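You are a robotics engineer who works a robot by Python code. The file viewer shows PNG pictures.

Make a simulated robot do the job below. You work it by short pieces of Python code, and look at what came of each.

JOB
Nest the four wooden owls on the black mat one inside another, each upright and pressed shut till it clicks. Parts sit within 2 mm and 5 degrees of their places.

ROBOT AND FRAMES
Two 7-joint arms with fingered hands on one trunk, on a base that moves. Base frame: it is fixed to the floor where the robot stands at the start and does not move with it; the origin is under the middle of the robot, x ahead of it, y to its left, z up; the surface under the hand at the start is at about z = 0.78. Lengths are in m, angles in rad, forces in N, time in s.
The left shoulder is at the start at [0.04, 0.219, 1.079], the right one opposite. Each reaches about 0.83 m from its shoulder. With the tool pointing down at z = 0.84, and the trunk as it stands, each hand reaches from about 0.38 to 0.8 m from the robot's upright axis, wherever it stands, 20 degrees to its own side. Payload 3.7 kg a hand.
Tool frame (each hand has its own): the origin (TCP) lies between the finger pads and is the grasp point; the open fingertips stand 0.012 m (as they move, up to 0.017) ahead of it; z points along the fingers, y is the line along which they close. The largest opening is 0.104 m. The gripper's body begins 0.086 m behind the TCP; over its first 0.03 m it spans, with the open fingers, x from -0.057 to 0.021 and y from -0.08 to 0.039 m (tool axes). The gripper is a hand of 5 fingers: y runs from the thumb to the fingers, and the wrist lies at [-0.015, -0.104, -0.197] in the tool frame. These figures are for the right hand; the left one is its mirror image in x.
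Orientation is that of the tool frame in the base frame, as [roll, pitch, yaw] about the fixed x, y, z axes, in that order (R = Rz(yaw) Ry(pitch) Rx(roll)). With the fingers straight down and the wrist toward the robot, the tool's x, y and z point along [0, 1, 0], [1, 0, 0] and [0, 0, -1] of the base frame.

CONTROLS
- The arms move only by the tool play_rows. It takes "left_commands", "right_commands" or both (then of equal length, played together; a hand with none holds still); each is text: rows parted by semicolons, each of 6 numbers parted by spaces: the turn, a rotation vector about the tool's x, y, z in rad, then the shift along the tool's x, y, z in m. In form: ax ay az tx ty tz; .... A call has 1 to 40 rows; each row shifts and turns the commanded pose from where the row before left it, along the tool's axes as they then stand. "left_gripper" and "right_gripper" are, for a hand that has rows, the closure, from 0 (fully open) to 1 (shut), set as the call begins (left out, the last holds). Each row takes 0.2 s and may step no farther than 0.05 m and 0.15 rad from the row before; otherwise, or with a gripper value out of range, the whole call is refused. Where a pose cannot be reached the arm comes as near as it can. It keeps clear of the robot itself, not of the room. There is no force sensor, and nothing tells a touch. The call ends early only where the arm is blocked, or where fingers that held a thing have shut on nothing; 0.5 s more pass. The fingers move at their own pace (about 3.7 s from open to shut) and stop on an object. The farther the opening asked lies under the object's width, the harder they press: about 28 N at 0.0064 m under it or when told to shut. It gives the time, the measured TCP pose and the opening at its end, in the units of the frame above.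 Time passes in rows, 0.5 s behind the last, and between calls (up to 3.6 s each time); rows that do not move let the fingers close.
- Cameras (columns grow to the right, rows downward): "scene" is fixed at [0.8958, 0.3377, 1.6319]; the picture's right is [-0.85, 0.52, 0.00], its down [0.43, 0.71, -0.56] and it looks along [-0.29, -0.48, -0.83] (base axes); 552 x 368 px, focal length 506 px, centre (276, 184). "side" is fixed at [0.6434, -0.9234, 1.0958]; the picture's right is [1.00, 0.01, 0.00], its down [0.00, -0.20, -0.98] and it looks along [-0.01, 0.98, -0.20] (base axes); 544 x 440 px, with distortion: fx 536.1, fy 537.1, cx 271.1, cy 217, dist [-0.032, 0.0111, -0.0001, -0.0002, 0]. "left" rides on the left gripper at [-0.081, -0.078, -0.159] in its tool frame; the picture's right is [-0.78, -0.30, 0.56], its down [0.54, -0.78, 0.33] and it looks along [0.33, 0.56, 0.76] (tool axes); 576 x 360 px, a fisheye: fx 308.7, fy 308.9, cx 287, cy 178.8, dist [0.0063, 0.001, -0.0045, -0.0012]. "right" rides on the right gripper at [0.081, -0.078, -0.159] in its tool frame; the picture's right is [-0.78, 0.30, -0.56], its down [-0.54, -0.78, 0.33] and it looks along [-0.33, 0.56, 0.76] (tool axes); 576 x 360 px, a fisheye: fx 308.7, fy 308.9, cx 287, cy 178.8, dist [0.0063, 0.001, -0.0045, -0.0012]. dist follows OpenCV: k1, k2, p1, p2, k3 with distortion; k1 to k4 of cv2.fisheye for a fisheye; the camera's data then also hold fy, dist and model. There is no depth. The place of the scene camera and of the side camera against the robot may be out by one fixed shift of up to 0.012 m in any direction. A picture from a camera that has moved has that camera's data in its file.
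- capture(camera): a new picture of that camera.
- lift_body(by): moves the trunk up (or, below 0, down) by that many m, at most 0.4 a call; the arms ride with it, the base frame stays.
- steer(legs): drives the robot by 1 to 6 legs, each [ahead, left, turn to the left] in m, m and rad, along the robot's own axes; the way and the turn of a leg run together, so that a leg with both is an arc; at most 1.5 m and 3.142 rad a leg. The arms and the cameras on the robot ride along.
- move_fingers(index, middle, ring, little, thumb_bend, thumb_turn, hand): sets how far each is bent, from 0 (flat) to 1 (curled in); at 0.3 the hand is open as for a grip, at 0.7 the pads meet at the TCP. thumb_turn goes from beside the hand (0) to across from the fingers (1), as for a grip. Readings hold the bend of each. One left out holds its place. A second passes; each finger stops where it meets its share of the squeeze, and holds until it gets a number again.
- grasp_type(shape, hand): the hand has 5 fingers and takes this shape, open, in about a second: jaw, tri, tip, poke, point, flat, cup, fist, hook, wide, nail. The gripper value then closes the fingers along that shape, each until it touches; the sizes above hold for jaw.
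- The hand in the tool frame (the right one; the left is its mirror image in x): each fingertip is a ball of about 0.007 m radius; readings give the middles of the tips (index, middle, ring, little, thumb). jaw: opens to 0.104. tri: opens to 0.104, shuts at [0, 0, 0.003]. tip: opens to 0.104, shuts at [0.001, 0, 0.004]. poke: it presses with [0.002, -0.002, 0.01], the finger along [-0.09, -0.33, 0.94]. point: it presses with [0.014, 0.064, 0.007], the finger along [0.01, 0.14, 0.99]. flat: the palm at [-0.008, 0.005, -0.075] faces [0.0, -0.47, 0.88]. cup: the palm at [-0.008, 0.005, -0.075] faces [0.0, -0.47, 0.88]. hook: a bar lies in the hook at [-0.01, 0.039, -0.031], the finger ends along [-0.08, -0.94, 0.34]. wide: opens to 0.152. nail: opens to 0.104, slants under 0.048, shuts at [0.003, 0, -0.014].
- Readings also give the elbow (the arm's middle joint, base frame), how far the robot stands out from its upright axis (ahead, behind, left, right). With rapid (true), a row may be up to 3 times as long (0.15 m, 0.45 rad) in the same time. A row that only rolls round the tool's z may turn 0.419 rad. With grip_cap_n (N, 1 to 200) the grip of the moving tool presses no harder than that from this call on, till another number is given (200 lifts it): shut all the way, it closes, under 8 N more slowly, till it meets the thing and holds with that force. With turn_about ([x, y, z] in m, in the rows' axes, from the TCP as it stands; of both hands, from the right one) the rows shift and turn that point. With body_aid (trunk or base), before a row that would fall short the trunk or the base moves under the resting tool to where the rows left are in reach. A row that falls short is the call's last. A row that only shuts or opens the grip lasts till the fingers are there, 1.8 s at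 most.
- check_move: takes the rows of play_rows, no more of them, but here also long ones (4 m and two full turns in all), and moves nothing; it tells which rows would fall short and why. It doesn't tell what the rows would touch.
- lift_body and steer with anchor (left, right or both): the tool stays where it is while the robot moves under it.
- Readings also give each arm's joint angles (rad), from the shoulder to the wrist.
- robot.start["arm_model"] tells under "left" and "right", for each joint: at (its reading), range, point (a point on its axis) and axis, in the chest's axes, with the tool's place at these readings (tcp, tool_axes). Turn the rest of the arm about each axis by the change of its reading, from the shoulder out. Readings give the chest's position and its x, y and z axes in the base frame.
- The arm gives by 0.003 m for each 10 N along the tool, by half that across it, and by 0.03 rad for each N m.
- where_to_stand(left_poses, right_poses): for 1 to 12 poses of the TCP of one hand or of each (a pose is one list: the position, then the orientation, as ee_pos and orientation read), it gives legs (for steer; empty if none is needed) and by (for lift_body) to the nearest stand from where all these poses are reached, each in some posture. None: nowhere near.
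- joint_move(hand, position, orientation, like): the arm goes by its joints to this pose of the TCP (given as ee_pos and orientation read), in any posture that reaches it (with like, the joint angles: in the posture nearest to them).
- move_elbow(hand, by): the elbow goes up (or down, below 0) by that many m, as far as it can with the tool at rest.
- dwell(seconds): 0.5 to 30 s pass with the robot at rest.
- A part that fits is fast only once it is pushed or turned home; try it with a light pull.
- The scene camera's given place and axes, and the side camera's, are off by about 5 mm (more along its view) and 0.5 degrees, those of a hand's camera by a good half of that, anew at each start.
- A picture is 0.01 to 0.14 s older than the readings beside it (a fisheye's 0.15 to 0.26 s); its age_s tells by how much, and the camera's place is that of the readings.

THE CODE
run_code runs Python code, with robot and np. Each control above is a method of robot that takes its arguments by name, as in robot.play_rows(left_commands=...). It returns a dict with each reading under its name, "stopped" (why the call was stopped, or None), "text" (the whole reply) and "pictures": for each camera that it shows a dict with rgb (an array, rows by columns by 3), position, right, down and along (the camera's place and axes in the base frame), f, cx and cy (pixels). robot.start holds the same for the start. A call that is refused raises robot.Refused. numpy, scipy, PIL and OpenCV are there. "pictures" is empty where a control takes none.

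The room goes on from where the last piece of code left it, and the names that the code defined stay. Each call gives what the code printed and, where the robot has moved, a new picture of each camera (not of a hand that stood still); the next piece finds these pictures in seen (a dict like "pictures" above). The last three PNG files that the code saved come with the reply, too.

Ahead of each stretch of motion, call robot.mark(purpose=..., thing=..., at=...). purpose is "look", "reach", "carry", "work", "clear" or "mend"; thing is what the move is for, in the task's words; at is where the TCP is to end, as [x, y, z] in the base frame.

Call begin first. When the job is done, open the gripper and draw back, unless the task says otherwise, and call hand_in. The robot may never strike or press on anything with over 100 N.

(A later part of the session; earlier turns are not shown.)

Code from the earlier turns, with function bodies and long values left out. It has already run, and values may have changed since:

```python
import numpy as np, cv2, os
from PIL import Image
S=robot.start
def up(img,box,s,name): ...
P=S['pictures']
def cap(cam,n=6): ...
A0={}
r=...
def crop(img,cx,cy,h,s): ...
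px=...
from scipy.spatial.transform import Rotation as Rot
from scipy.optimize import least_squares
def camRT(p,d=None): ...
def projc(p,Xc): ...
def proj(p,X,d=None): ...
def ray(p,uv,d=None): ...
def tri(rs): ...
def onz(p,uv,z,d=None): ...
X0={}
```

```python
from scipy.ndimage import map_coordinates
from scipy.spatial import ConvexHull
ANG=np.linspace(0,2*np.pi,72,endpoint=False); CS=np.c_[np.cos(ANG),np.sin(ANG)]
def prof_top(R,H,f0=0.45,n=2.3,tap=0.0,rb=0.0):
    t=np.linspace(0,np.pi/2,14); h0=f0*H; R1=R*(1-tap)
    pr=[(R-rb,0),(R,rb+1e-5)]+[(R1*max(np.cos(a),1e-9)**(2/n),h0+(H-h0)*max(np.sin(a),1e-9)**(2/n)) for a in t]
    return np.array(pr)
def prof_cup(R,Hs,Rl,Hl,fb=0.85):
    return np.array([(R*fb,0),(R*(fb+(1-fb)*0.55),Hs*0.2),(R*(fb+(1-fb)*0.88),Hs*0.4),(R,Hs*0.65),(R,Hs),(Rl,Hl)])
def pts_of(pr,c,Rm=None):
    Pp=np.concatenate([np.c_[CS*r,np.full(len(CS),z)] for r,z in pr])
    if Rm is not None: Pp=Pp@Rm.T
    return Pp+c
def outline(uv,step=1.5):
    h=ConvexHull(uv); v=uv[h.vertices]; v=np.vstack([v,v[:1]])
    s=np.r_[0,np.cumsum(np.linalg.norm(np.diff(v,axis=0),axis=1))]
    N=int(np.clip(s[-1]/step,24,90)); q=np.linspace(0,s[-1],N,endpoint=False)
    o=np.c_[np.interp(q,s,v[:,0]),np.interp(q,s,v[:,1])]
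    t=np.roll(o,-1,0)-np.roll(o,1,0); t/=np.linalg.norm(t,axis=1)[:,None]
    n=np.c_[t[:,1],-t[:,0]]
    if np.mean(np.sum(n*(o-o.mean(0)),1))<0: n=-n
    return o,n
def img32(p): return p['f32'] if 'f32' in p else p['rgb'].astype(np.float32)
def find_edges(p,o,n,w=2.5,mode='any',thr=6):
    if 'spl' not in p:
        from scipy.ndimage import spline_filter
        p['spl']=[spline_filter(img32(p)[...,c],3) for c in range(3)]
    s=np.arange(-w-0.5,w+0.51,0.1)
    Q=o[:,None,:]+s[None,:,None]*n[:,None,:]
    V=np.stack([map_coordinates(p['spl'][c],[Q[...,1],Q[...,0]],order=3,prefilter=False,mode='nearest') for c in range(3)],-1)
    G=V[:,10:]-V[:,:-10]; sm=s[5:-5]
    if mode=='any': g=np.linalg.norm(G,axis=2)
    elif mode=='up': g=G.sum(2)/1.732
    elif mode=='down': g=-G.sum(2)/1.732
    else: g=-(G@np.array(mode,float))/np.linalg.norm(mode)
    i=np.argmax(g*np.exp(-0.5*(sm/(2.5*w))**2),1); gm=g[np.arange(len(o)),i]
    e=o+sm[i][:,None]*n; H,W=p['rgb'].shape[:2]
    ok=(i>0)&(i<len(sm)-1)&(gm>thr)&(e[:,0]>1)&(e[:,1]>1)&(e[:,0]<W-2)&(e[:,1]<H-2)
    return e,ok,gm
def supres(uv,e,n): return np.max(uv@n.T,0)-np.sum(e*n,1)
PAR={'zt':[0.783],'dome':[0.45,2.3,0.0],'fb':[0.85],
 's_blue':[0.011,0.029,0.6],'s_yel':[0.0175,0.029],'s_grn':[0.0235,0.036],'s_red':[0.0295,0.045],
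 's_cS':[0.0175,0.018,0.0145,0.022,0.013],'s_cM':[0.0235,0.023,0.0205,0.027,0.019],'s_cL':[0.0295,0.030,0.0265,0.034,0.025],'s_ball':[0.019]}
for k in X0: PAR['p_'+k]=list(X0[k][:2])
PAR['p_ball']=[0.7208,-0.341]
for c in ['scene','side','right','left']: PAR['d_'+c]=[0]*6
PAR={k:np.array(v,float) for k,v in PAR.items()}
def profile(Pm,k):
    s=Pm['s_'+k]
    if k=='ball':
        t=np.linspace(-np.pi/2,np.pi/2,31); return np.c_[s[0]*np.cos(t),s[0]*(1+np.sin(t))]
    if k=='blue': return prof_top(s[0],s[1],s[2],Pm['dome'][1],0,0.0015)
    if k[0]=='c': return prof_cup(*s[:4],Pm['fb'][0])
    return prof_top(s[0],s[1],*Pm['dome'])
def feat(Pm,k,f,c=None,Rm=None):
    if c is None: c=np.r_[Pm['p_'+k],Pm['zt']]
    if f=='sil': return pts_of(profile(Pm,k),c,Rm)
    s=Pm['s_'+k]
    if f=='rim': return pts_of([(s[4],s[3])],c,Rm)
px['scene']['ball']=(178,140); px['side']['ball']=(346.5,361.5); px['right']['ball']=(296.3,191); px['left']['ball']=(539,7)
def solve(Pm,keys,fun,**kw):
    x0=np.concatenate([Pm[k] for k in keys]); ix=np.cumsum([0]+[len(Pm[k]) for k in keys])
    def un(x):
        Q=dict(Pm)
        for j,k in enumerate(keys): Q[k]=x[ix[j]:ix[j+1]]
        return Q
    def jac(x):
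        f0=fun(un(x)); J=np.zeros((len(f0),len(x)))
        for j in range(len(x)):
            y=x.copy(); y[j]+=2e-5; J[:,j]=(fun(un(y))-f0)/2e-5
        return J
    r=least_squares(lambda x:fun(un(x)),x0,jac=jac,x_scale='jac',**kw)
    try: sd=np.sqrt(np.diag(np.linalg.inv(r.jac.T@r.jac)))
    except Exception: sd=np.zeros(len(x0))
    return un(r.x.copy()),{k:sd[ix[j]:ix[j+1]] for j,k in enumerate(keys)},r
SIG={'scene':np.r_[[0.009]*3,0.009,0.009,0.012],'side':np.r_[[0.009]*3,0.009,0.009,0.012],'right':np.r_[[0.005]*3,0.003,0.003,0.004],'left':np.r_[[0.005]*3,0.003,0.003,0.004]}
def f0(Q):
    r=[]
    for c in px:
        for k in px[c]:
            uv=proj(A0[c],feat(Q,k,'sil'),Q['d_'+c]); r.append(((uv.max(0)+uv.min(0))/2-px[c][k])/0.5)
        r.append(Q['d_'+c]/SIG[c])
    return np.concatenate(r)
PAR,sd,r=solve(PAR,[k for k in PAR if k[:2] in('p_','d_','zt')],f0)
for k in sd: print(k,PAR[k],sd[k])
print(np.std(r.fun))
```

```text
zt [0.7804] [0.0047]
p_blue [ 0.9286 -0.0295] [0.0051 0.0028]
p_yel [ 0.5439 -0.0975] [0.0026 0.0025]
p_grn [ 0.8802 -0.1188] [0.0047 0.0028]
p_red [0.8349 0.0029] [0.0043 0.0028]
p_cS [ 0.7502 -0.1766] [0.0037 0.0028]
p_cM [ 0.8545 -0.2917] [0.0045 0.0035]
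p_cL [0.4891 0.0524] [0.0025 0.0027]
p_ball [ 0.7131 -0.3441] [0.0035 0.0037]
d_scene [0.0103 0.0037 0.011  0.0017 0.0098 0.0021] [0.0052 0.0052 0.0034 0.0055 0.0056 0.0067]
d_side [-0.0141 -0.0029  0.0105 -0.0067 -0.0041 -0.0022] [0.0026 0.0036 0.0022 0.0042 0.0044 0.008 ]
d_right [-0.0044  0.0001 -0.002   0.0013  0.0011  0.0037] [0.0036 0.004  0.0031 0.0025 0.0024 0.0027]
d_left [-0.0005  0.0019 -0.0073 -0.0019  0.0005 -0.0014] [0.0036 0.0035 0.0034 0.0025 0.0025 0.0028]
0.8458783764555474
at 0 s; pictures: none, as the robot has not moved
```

```python
VIEWS={c+'0':dict(cam=c,p=A0[c],objs=list(px[c])) for c in px}
def vd(Q,vn):
    v=VIEWS[vn]; d=Q['d_'+v['cam']]
    if 'e_'+vn in Q: d=d+Q['e_'+vn]
    return d
def collect(Pm,vn,w=2.0):
    v=VIEWS[vn]; out=[]
    for k in v['objs']:
        for f in (['sil','rim'] if k[0]=='c' else ['sil']):
            uv=proj(v['p'],feat(Pm,k,f),vd(Pm,vn)); o,n=outline(uv)
            e,ok,g=find_edges(v['p'],o,n,w if f=='sil' else min(w,1.5),'any' if f=='sil' else 'up',thr=12)
            if 'mask' in v: ok&=v['mask'](k,e)
            if ok.sum()>5: out.append((k,f,e[ok],n[ok]))
    v['obs']=out
def rob(r,c=1.5): return np.sign(r)*c*np.sqrt(np.log1p((r/c)**2))
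def fBA(Q,vns=None):
    r=[]; F={}
    for vn in (vns or VIEWS):
        v=VIEWS[vn]
        for k,f,e,n in v['obs']:
            if (k,f) not in F: F[k,f]=feat(Q,k,f)
            b=Q['b_'+v['cam']][0 if f=='sil' else 1]
            r.append(rob((supres(proj(v['p'],F[k,f],vd(Q,vn)),e,n)+b)/0.3)*0.5)
        if 'e_'+vn in Q: r.append(Q['e_'+vn]/v.get('esig',np.r_[[0.002]*3,[0.0005]*3]))
    for c in SIG: r.append(Q['d_'+c]/SIG[c]); r.append(Q['b_'+c]/0.1)
    return np.concatenate(r)
for c in SIG: PAR['b_'+c]=np.zeros(2)
VIEWS['scene0']['mask']=lambda k,e:(e[:,1]<307) if k=='red' else np.ones(len(e),bool)
import time; t=time.time()
for it,w in enumerate([2.5,1.5,1.2]):
    for vn in VIEWS: collect(PAR,vn,w)
    PAR,sd,r=solve(PAR,list(PAR),fBA,max_nfev=6)
    print(time.time()-t,np.std(r.fun))
for k in sd: print(k,PAR[k],sd[k])
def show(Pm,vn,name,h=24,s=8):
    v=VIEWS[vn]; T=[]
    for k in v['objs']:
        uv=proj(v['p'],feat(Pm,k,'sil'),vd(Pm,vn)); c=(uv.max(0)+uv.min(0))/2
        im=crop(v['p']['rgb'],c[0],c[1],h,s); im=np.ascontiguousarray((255*(im/255.)**0.7).astype(np.uint8))
        for f in (['sil','rim'] if k[0]=='c' else ['sil']):
            o,n=outline(proj(v['p'],feat(Pm,k,f),vd(Pm,vn)),0.5)
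            cv2.polylines(im,[np.round((o-c+h)*s).astype(np.int32)],True,(0,255,255),1)
        for kk,f,e,n in v['obs']:
            if kk==k:
                for q in e: cv2.circle(im,tuple(int(a) for a in np.round((q-c+h)*s)),2,(255,0,255),-1)
        T.append(im)
    while len(T)%4: T.append(T[0]*0)
    Image.fromarray(np.vstack([np.hstack(T[i:i+4]) for i in range(0,len(T),4)])).save(name)
show(PAR,'scene0','a.png'); show(PAR,'side0','b.png'); show(PAR,'right0','c.png')
```

```text
3.0966334342956543 0.5766748859571289
6.204892873764038 0.5066716322557849
8.568435668945312 0.46719189002374667
zt [0.771] [0.0042]
dome [0.4407 2.5511 0.009 ] [0.0757 0.3331 0.0093]
fb [0.7421] [0.0162]
s_blue [0.011  0.0282 0.7669] [0.0002 0.0009 0.0858]
s_yel [0.0176 0.0284] [0.0002 0.0007]
s_grn [0.0232 0.0364] [0.0003 0.0008]
s_red [0.0291 0.0431] [0.0003 0.0009]
s_cS [0.0175 0.0153 0.0128 0.022  0.013 ] [0.0002 0.0007 0.0004 0.0003 0.0002]
s_cM [0.0238 0.0241 0.0189 0.0296 0.0192] [0.0003 0.0006 0.0004 0.0003 0.0002]
s_cL [0.0304 0.0126 0.0252 0.0313 0.0254] [0.0003 0.0011 0.0003 0.0005 0.0002]
s_ball [0.0184] [0.0002]
p_blue [ 0.9432 -0.0248] [0.0043 0.0026]
p_yel [ 0.5535 -0.0957] [0.0022 0.0022]
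p_grn [ 0.8951 -0.1162] [0.004  0.0025]
p_red [0.8497 0.0083] [0.0037 0.0025]
p_cS [ 0.7631 -0.1746] [0.0031 0.0025]
p_cM [ 0.8684 -0.2923] [0.0038 0.0032]
p_cL [0.4977 0.0572] [0.0022 0.0023]
p_ball [ 0.7258 -0.3455] [0.003  0.0033]
d_scene [ 0.015  -0.0014  0.0154 -0.0009  0.0258 -0.0073] [0.0026 0.0029 0.0025 0.0038 0.0038 0.0058]
d_side [-0.0163 -0.0038  0.0034  0.0047  0.002  -0.0087] [0.001  0.0029 0.0011 0.0035 0.0035 0.0071]
d_right [-0.0029  0.0007 -0.0036  0.0015 -0.0041  0.0088] [0.0024 0.0026 0.0024 0.0022 0.0022 0.0025]
d_left [ 0.0003  0.002  -0.0133 -0.0063  0.0008  0.0056] [0.0025 0.0021 0.0026 0.0023 0.0023 0.0025]
b_scene [-0.0411 -0.0018] [0.0563 0.0666]
b_side [-0.0434 -0.1086] [0.0624 0.069 ]
b_right [0.0216 0.0286] [0.0596 0.0779]
b_left [ 0.0343 -0.0263] [0.058  0.0797]
at 0 s; pictures: a.png, b.png, c.png
```

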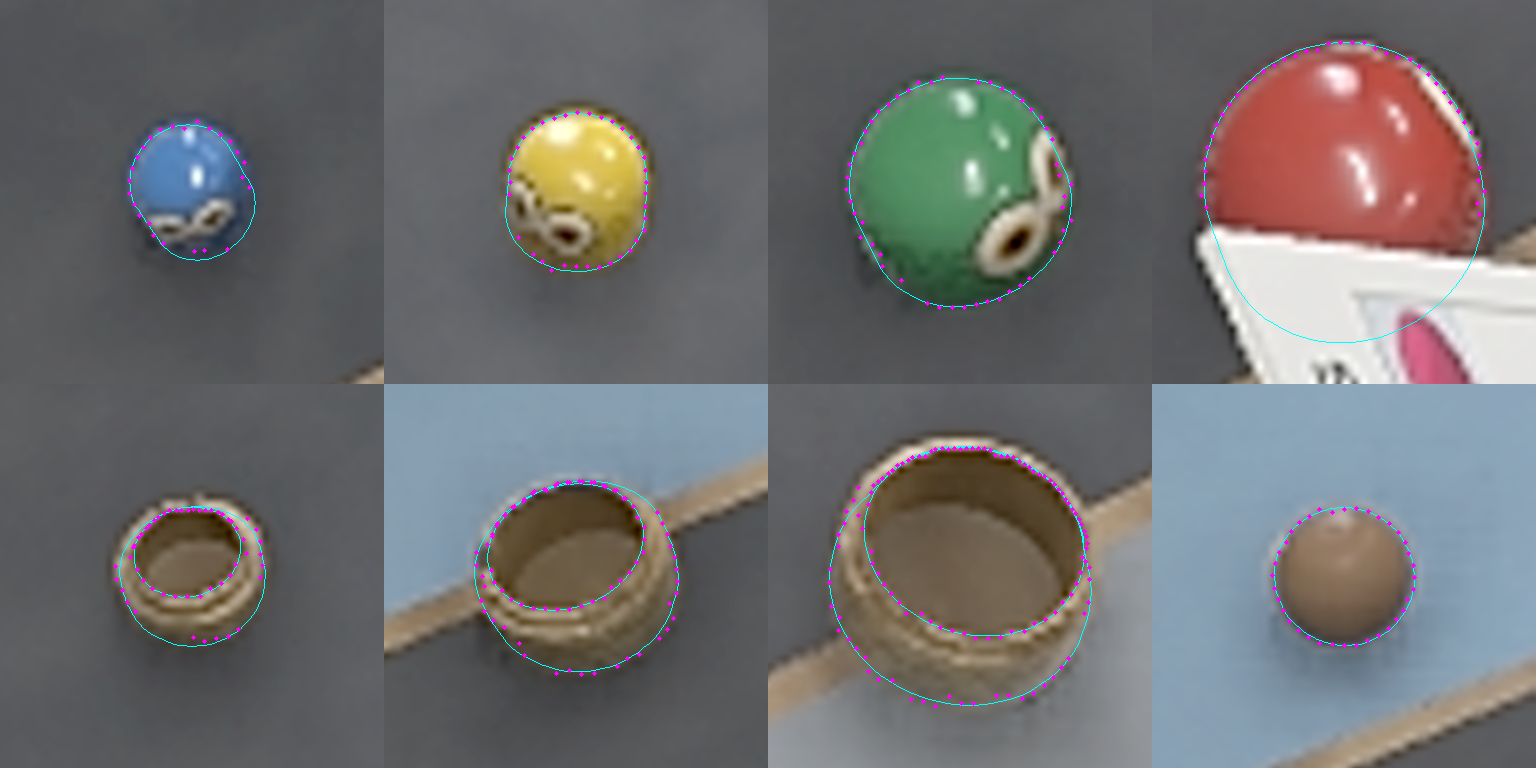

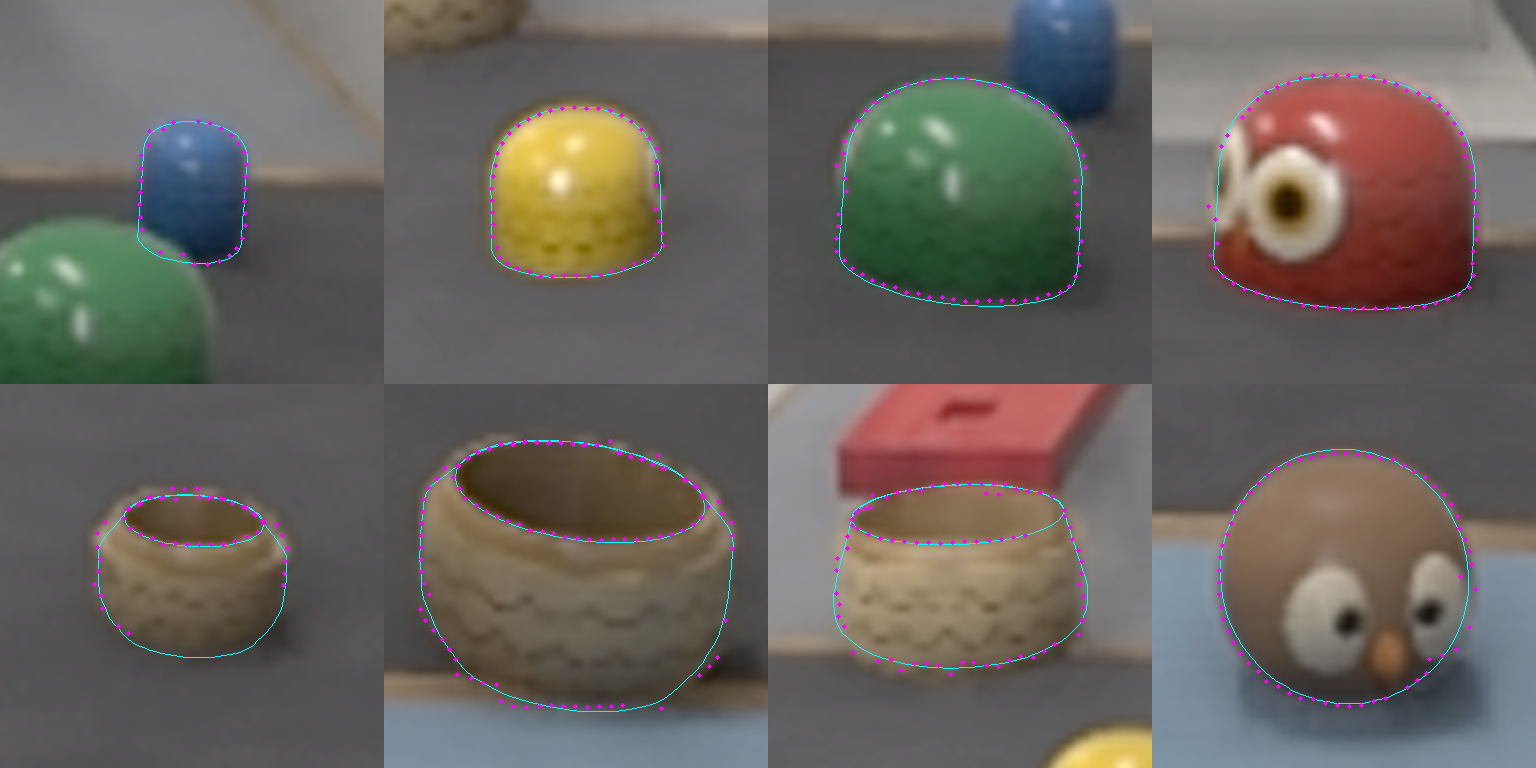

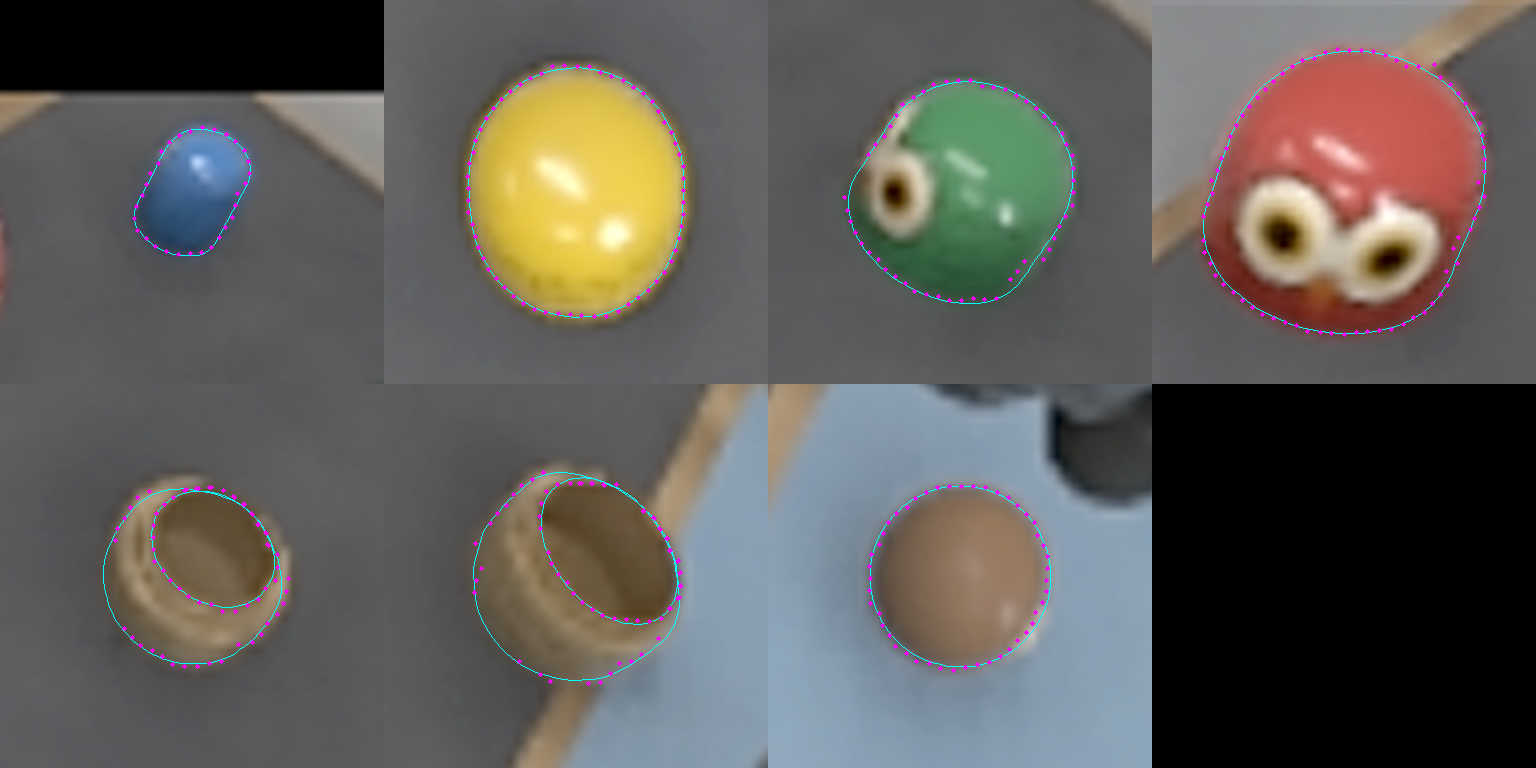

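```python
MODE={'blue':(-0.8,0,1.2),'yel':(0.7,0.6,-0.9),'grn':(-0.6,1.1,-0.2),'red':(1.2,-0.5,-0.4),'cS':(1.2,0.2,-1),'cM':(1.2,0.2,-1),'cL':(1.2,0.2,-1),'ball':'any'}
def collect(Pm,vn,w=2.0):
    v=VIEWS[vn]; out=[]
    for k in v['objs']:
        for f in (['sil','rim'] if k[0]=='c' else ['sil']):
            uv=proj(v['p'],feat(Pm,k,f),vd(Pm,vn)); o,n=outline(uv)
            e,ok,g=find_edges(v['p'],o,n,w if f=='sil' else min(w,2.5),MODE[k] if f=='sil' else 'up',thr=4 if f=='sil' else 10)
            if 'mask' in v: ok&=v['mask'](k,e)
            if ok.sum()>5: out.append((k,f,e[ok],n[ok]))
    v['obs']=out
def pose(r,h='right'): return np.array(r[h+'_ee_pos']),Rot.from_euler('xyz',r[h+'_orientation']).as_matrix()
def tipsW(r,h='right'):
    p,R=pose(r,h); return np.array(r[h+'_fingertips'])@R.T+p
PTS=[]  # (view, world point, pixel)
def fBA2(Q):
    r=[fBA(Q)]
    r.append((Q['zt']-0.78)/0.003)
    for c,t in [('cS','yel'),('cM','grn'),('cL','red')]:
        s=Q['s_'+c]; r.append(np.array([(s[0]-Q['s_'+t][0])/0.0002,(s[3]-s[1]-0.0042)/0.0003,(s[2]-s[4]-0.0012)/0.0002]))
    r.append((Q['s_cS']+Q['s_cL']-2*Q['s_cM'])/0.0003)
    for vn,X,uv,sg in PTS: r.append((proj(VIEWS[vn]['p'],X,vd(Q,vn))[0]-uv)/sg)
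    return np.concatenate(r)
PAR['s_cS']=np.array([0.0175,0.018,0.0142,0.022,0.013]);PAR['s_cM']=np.array([0.0235,0.024,0.0202,0.028,0.019]);PAR['s_cL']=np.array([0.0295,0.029,0.0262,0.033,0.025]);PAR['fb']=np.array([0.85])
for it,w in enumerate([2,1.5,1.2]):
    for vn in VIEWS: collect(PAR,vn,w)
    PAR,sd,r=solve(PAR,list(PAR),fBA2,max_nfev=8)
print(np.std(r.fun))
for k in sd: print(k,PAR[k],sd[k])
show(PAR,'side0','a.png')
def tipshow(p,r,d,name,h=60,s=8,hand='right'):
    T=tipsW(r,hand); uv=proj(p,T,d); c=(uv.max(0)+uv.min(0))/2
    im=np.ascontiguousarray((255*(crop(p['rgb'],c[0],c[1],h,s)/255.)**0.7).astype(np.uint8))
    R,t=camRT(p,d)
    for X,q in zip(T,uv):
        cv2.circle(im,tuple(int(a) for a in np.round((q-c+h)*s)),int(0.007/np.linalg.norm(X-t)*p['f']*s),(0,255,255),1)
    if name: Image.fromarray(im).save(name)
    return im
Image.fromarray(np.hstack([tipshow(A0['side'],S,PAR['d_side'],None,60,6),tipshow(A0['scene'],S,PAR['d_scene'],None,60,6)])).save('b.png')
tipshow(A0['right'],S,PAR['d_right'],'c.png',110,5)
print('base front',[onz(A0['left'],(545,307),z,PAR['d_left']) for z in (0.1,0.2,0.3)])
print('base front',[onz(A0['scene'],(400,180),z,PAR['d_scene']) for z in (0.1,0.2,0.3)])
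print('knee',[onz(A0['scene'],(450,240),z,PAR['d_scene']) for z in (0.2,0.3,0.4,0.5)])
for uv in [(64,209),(121,367),(330,97),(423,210)]: print(onz(A0['scene'],uv,0.78,PAR['d_scene']))
```

```text
0.4740621342418285
zt [0.7772] [0.0024]
dome [ 0.0631  3.6038 -0.0047] [0.1313 0.4125 0.0072]
fb [0.77] [0.0128]
s_blue [0.0103 0.0258 0.7204] [0.0002 0.0008 0.136 ]
s_yel [0.0171 0.0294] [0.0002 0.0006]
s_grn [0.0232 0.0328] [0.0002 0.0006]
s_red [0.0295 0.0388] [0.0002 0.0007]
s_cS [0.0172 0.0178 0.0144 0.0218 0.0131] [0.0002 0.0003 0.0002 0.0003 0.0002]
s_cM [0.0234 0.0237 0.0205 0.028  0.0191] [0.0002 0.0003 0.0002 0.0003 0.0002]
s_cL [0.0295 0.0295 0.0264 0.0338 0.0251] [0.0002 0.0004 0.0003 0.0004 0.0002]
s_ball [0.018] [0.0001]
p_blue [ 0.9336 -0.0253] [0.0034 0.0025]
p_yel [ 0.5493 -0.0954] [0.0022 0.0022]
p_grn [ 0.8866 -0.1157] [0.0031 0.0025]
p_red [0.8419 0.0081] [0.003  0.0024]
p_cS [ 0.7562 -0.1732] [0.0026 0.0024]
p_cM [ 0.8606 -0.2894] [0.0031 0.0028]
p_cL [0.494  0.0559] [0.0022 0.0022]
p_ball [ 0.7196 -0.3418] [0.0026 0.0029]
d_scene [ 0.0149  0.0027  0.0105 -0.0003  0.0202  0.0004] [0.0026 0.003  0.0025 0.0037 0.0033 0.005 ]
d_side [-0.0157 -0.0063  0.0139  0.0031 -0.0031  0.0008] [0.001  0.0029 0.0012 0.0034 0.0022 0.0055]
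d_right [-0.0067 -0.0013 -0.0058  0.0012 -0.0046  0.0063] [0.0024 0.0025 0.0024 0.0022 0.0021 0.0022]
d_left [-0.0036  0.0059 -0.0114 -0.0066 -0.0008  0.0042] [0.0025 0.0021 0.0026 0.0022 0.0021 0.0024]
b_scene [ 0.065  -0.0268] [0.0546 0.065 ]
b_side [ 0.0509 -0.1318] [0.0608 0.0685]
b_right [ 0.0725 -0.0274] [0.0569 0.0754]
b_left [ 0.0684 -0.08  ] [0.056  0.0775]
base front [array([ 0.2176, -0.143 ,  0.1   ]), array([ 0.2341, -0.1247,  0.2   ]), array([ 0.2507, -0.1065,  0.3   ])]
base front [array([-0.0443, -0.3171,  0.1   ]), array([ 0.0181, -0.2732,  0.2   ]), array([ 0.0805, -0.2292,  0.3   ])]
knee [array([ 0.0349, -0.0089,  0.2   ]), array([0.0962, 0.0165, 0.3   ]), array([0.1574, 0.0419, 0.4   ]), array([0.2187, 0.0673, 0.5   ])]
[ 0.9818 -0.3143  0.78  ]
[1.0021 0.0283 0.78  ]
[ 0.3649 -0.2837  0.78  ]
[0.3887 0.0612 0.78  ]
at 0 s; pictures: a.png, b.png, c.png
```

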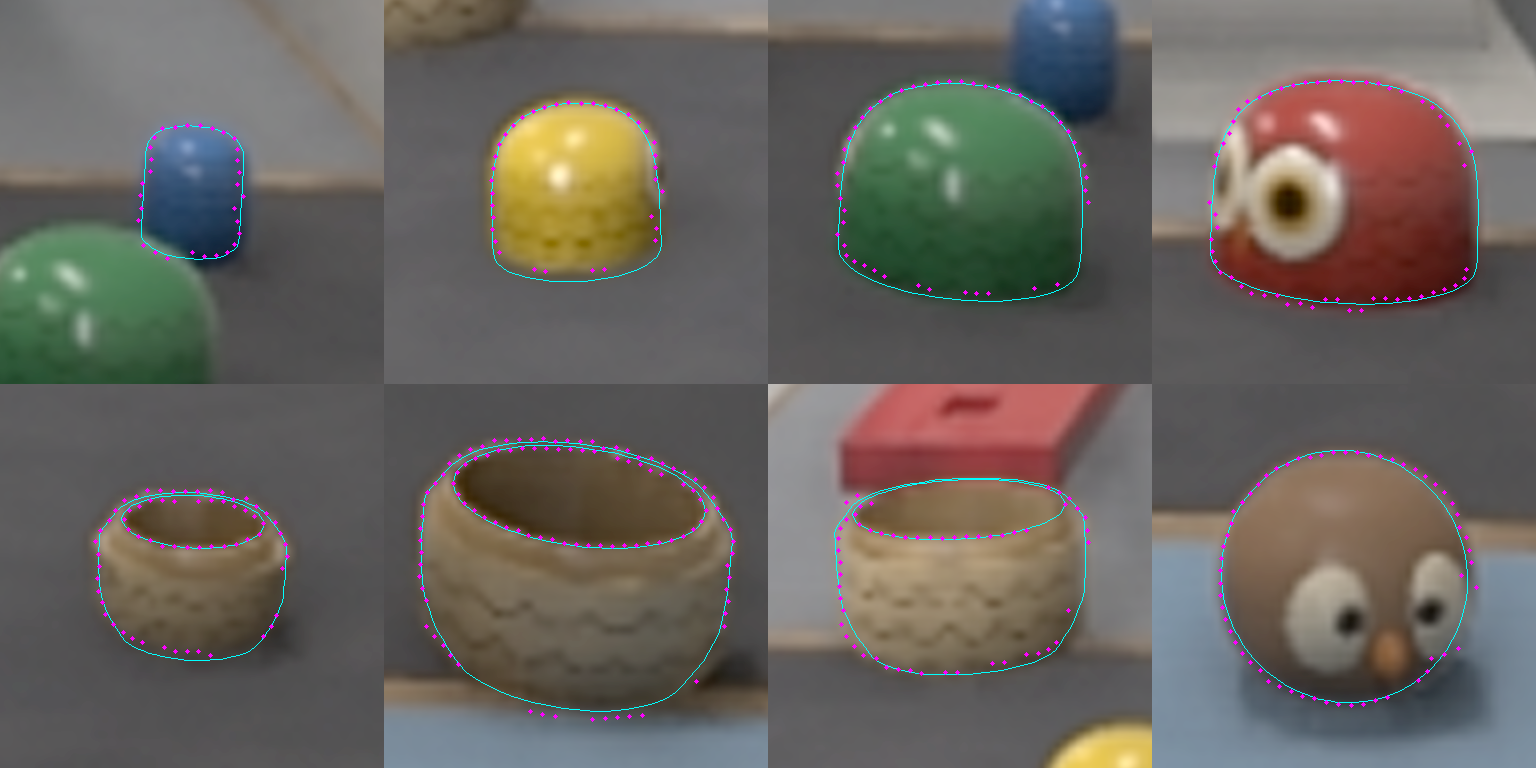

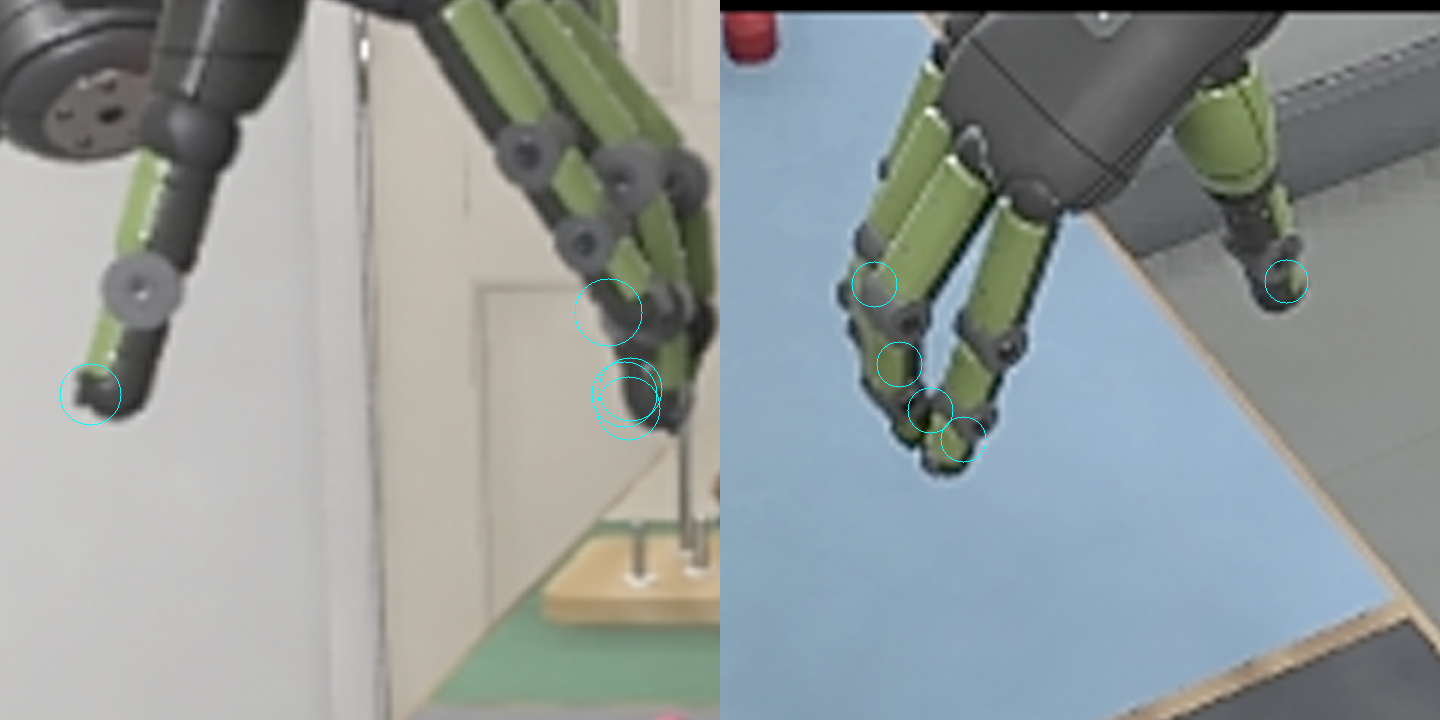

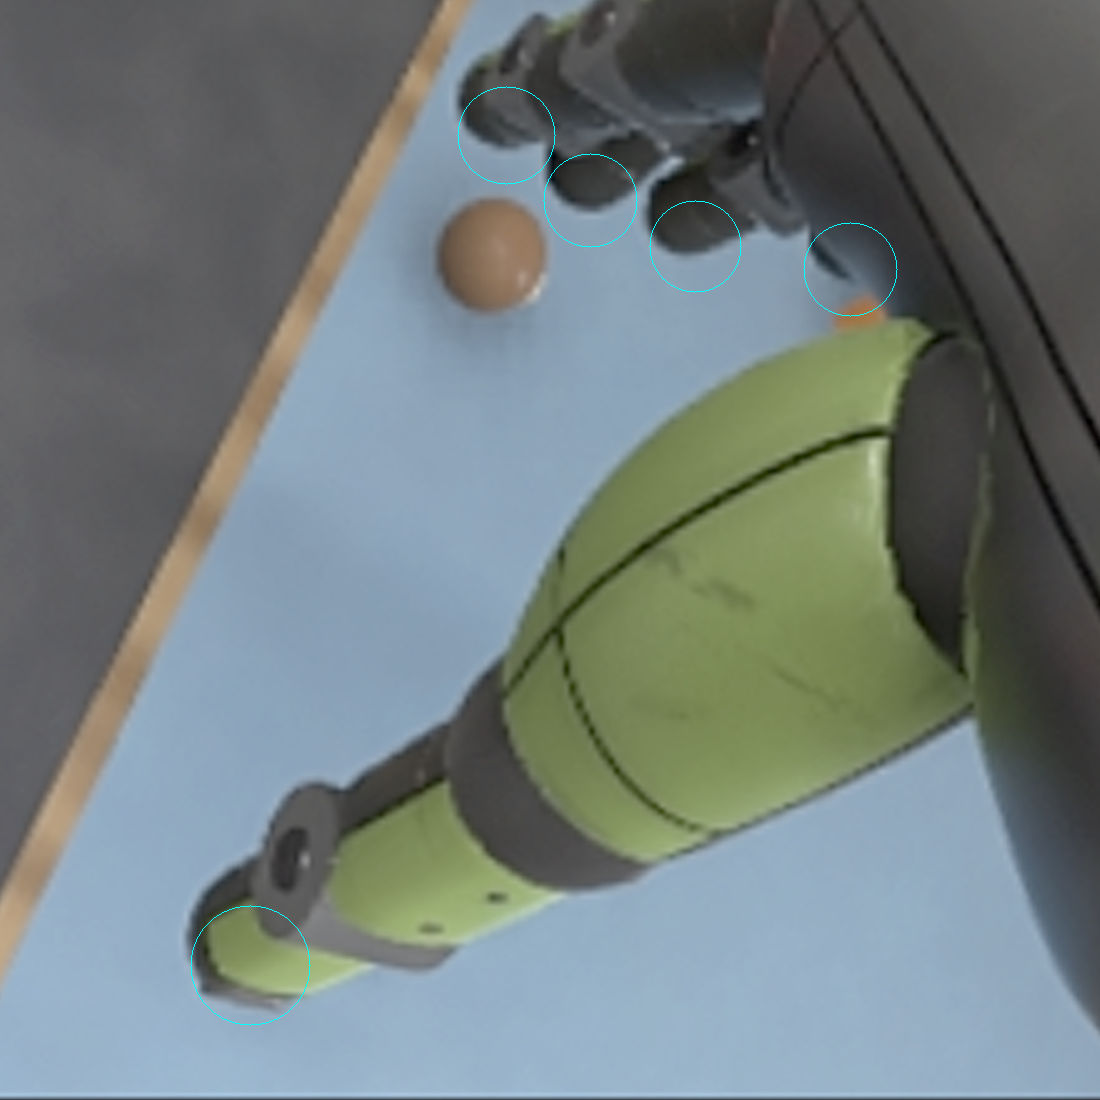

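```python
def addtips(vn,r,obs,h,s,d,sg=1.0):
    p=VIEWS[vn]['p']; T=tipsW(r); uv=proj(p,T,d); c=(uv.max(0)+uv.min(0))/2
    for i,q in obs.items(): PTS.append((vn,T[i],np.array(q)/s+c-h,sg))
PTS=[]
addtips('right0',S,{0:(506,99),1:(592,165),2:(693,210),4:(248,930)},110,5,PAR['d_right'],1.2)
addtips('side0',S,{4:(113,388),1:(655,402)},60,6,PAR['d_side'],0.8)
addtips('scene0',S,{4:(1276-720,288),0:(944-720,455)},60,6,PAR['d_scene'],0.8)
for k in MODE: MODE[k]='down' if k[0]=='c' else 'any'
def onmat(vn):
    def m(k,e):
        ok=np.ones(len(e),bool)
        if k in('cM','cL'):
            W=np.array([onz(VIEWS[vn]['p'],q,0.78,vd(PAR,vn)) for q in e])
            yy=W[:,1]+0.052*(W[:,0]-0.37)
            ok=(yy>-0.273)&(yy<0.050)
        if k=='red' and VIEWS[vn]['cam']=='scene': ok=e[:,1]<307
        return ok
    return m
for vn in VIEWS: VIEWS[vn]['mask']=onmat(vn)
PAR['dome']=np.array([0.42,2.5,0.01]); PAR['s_blue']=np.array([0.011,0.0282,0.65]); PAR['s_grn'][1]=0.035; PAR['s_red'][1]=0.042
for it,w in enumerate([2,1.5,1.2]):
    for vn in VIEWS: collect(PAR,vn,w)
    PAR,sd,r=solve(PAR,list(PAR),fBA2,max_nfev=8)
print(np.std(r.fun))
for k in sd: print(k,PAR[k],sd[k])
show(PAR,'side0','a.png'); show(PAR,'left0','b.png')
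AM=S['arm_model']['right']
def fk(q):
    R=np.eye(3); t=np.zeros(3); pts=[]
    for i in range(7):
        a=np.array(AM['axis'][i]); a/=np.linalg.norm(a); p=np.array(AM['point'][i])
        pts.append(R@p+t)
        Ri=Rot.from_rotvec(a*(q[i]-AM['at'][i])).as_matrix()
        t=t+R@(p-Ri@p); R=R@Ri
    return R@np.array(AM['tcp'])+t, R@np.array(AM['tool_axes']).T, np.array(pts)
def Rdown(psi): return Rot.from_euler('z',psi).as_matrix()@np.array([[0,1,0],[1,0,0],[0,0,-1.]]).T
LO,HI=np.array(AM['range']).T
def ik(p,R,q0):
    def f(q):
        a,b,_=fk(q); return np.r_[(a-p)*100,Rot.from_matrix(b.T@R).as_rotvec()*30,(q-q0)*0.02,0.05*((q-(LO+HI)/2)/((HI-LO)/2))**4]
    r=least_squares(f,np.clip(q0,LO+1e-3,HI-1e-3),bounds=(LO,HI)); return r.x,np.linalg.norm(r.fun[:6])
def eul(R): return list(Rot.from_matrix(R).as_euler('xyz'))
for psi in (0,0.35,0.6):
    ps=[[*map(float,PAR['p_'+k]),0.805,*map(float,eul(Rdown(psi)))] for k in ['blue','cS','yel','cM','grn','cL','red']]
    print(psi,robot.where_to_stand(right_poses=ps)['text'])
    print(psi,robot.where_to_stand(right_poses=ps[:1])['text'])
```

```text
0.4567365701794647
zt [0.7792] [0.0013]
dome [0.447  2.5451 0.0224] [0.0873 0.3587 0.0111]
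fb [0.7346] [0.0163]
s_blue [0.0107 0.0269 0.7495] [0.0002 0.0008 0.0832]
s_yel [0.0172 0.0287] [0.0001 0.0007]
s_grn [0.023  0.0348] [0.0002 0.0007]
s_red [0.0287 0.0419] [0.0002 0.0008]
s_cS [0.0173 0.0178 0.0144 0.0218 0.013 ] [0.0002 0.0003 0.0002 0.0002 0.0002]
s_cM [0.0231 0.0239 0.0201 0.0281 0.0188] [0.0002 0.0003 0.0002 0.0003 0.0002]
s_cL [0.0288 0.03   0.0258 0.0342 0.0246] [0.0002 0.0005 0.0003 0.0005 0.0002]
s_ball [0.0179] [0.0001]
p_blue [ 0.9275 -0.0287] [0.002  0.0015]
p_yel [ 0.5454 -0.0976] [0.0006 0.0008]
p_grn [ 0.8802 -0.1182] [0.0017 0.0012]
p_red [0.8357 0.0039] [0.0016 0.0014]
p_cS [ 0.7507 -0.1754] [0.0012 0.0009]
p_cM [ 0.8542 -0.2904] [0.0016 0.0012]
p_cL [0.4902 0.0525] [0.0009 0.0013]
p_ball [ 0.7141 -0.3429] [0.0011 0.001 ]
d_scene [0.0113 0.0013 0.0131 0.004  0.0119 0.007 ] [0.0027 0.0031 0.0024 0.0031 0.0028 0.0039]
d_side [-0.0145 -0.0041  0.0077 -0.0042 -0.0017  0.005 ] [0.001  0.0028 0.0012 0.0021 0.001  0.0033]
d_right [-0.0051 -0.0003 -0.0034  0.0011  0.0004  0.0053] [0.0021 0.0022 0.0022 0.0006 0.0007 0.0009]
d_left [-0.0012  0.0055 -0.0104 -0.0025  0.0008  0.0022] [0.0025 0.002  0.0025 0.0017 0.0015 0.0013]
b_scene [ 0.0521 -0.0779] [0.0583 0.0763]
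b_side [ 0.0381 -0.0989] [0.0619 0.0738]
b_right [ 0.0697 -0.0237] [0.059  0.0816]
b_left [ 0.0859 -0.0702] [0.0563 0.0821]
0 legs: [[0.225, -0.075, 0.0], [0.0, 0.0, 0.524]]
by: 0.1
0 legs: [[0.3, -0.15, 0.0], [0.0, 0.0, 0.524]]
by: 0.0
0.35 legs: [[0.3, -0.225, 0.0], [0.0, 0.0, 0.524]]
by: 0.0
0.35 legs: [[0.3, -0.15, 0.0], [0.0, 0.0, 0.524]]
by: 0.0
0.6 legs: [[0.3, -0.225, 0.0], [0.0, 0.0, 0.524]]
by: 0.0
0.6 legs: [[0.3, -0.15, 0.0], [0.0, 0.0, 0.524]]
by: 0.0
at 0 s; pictures: scene, side, a.png, b.png
```

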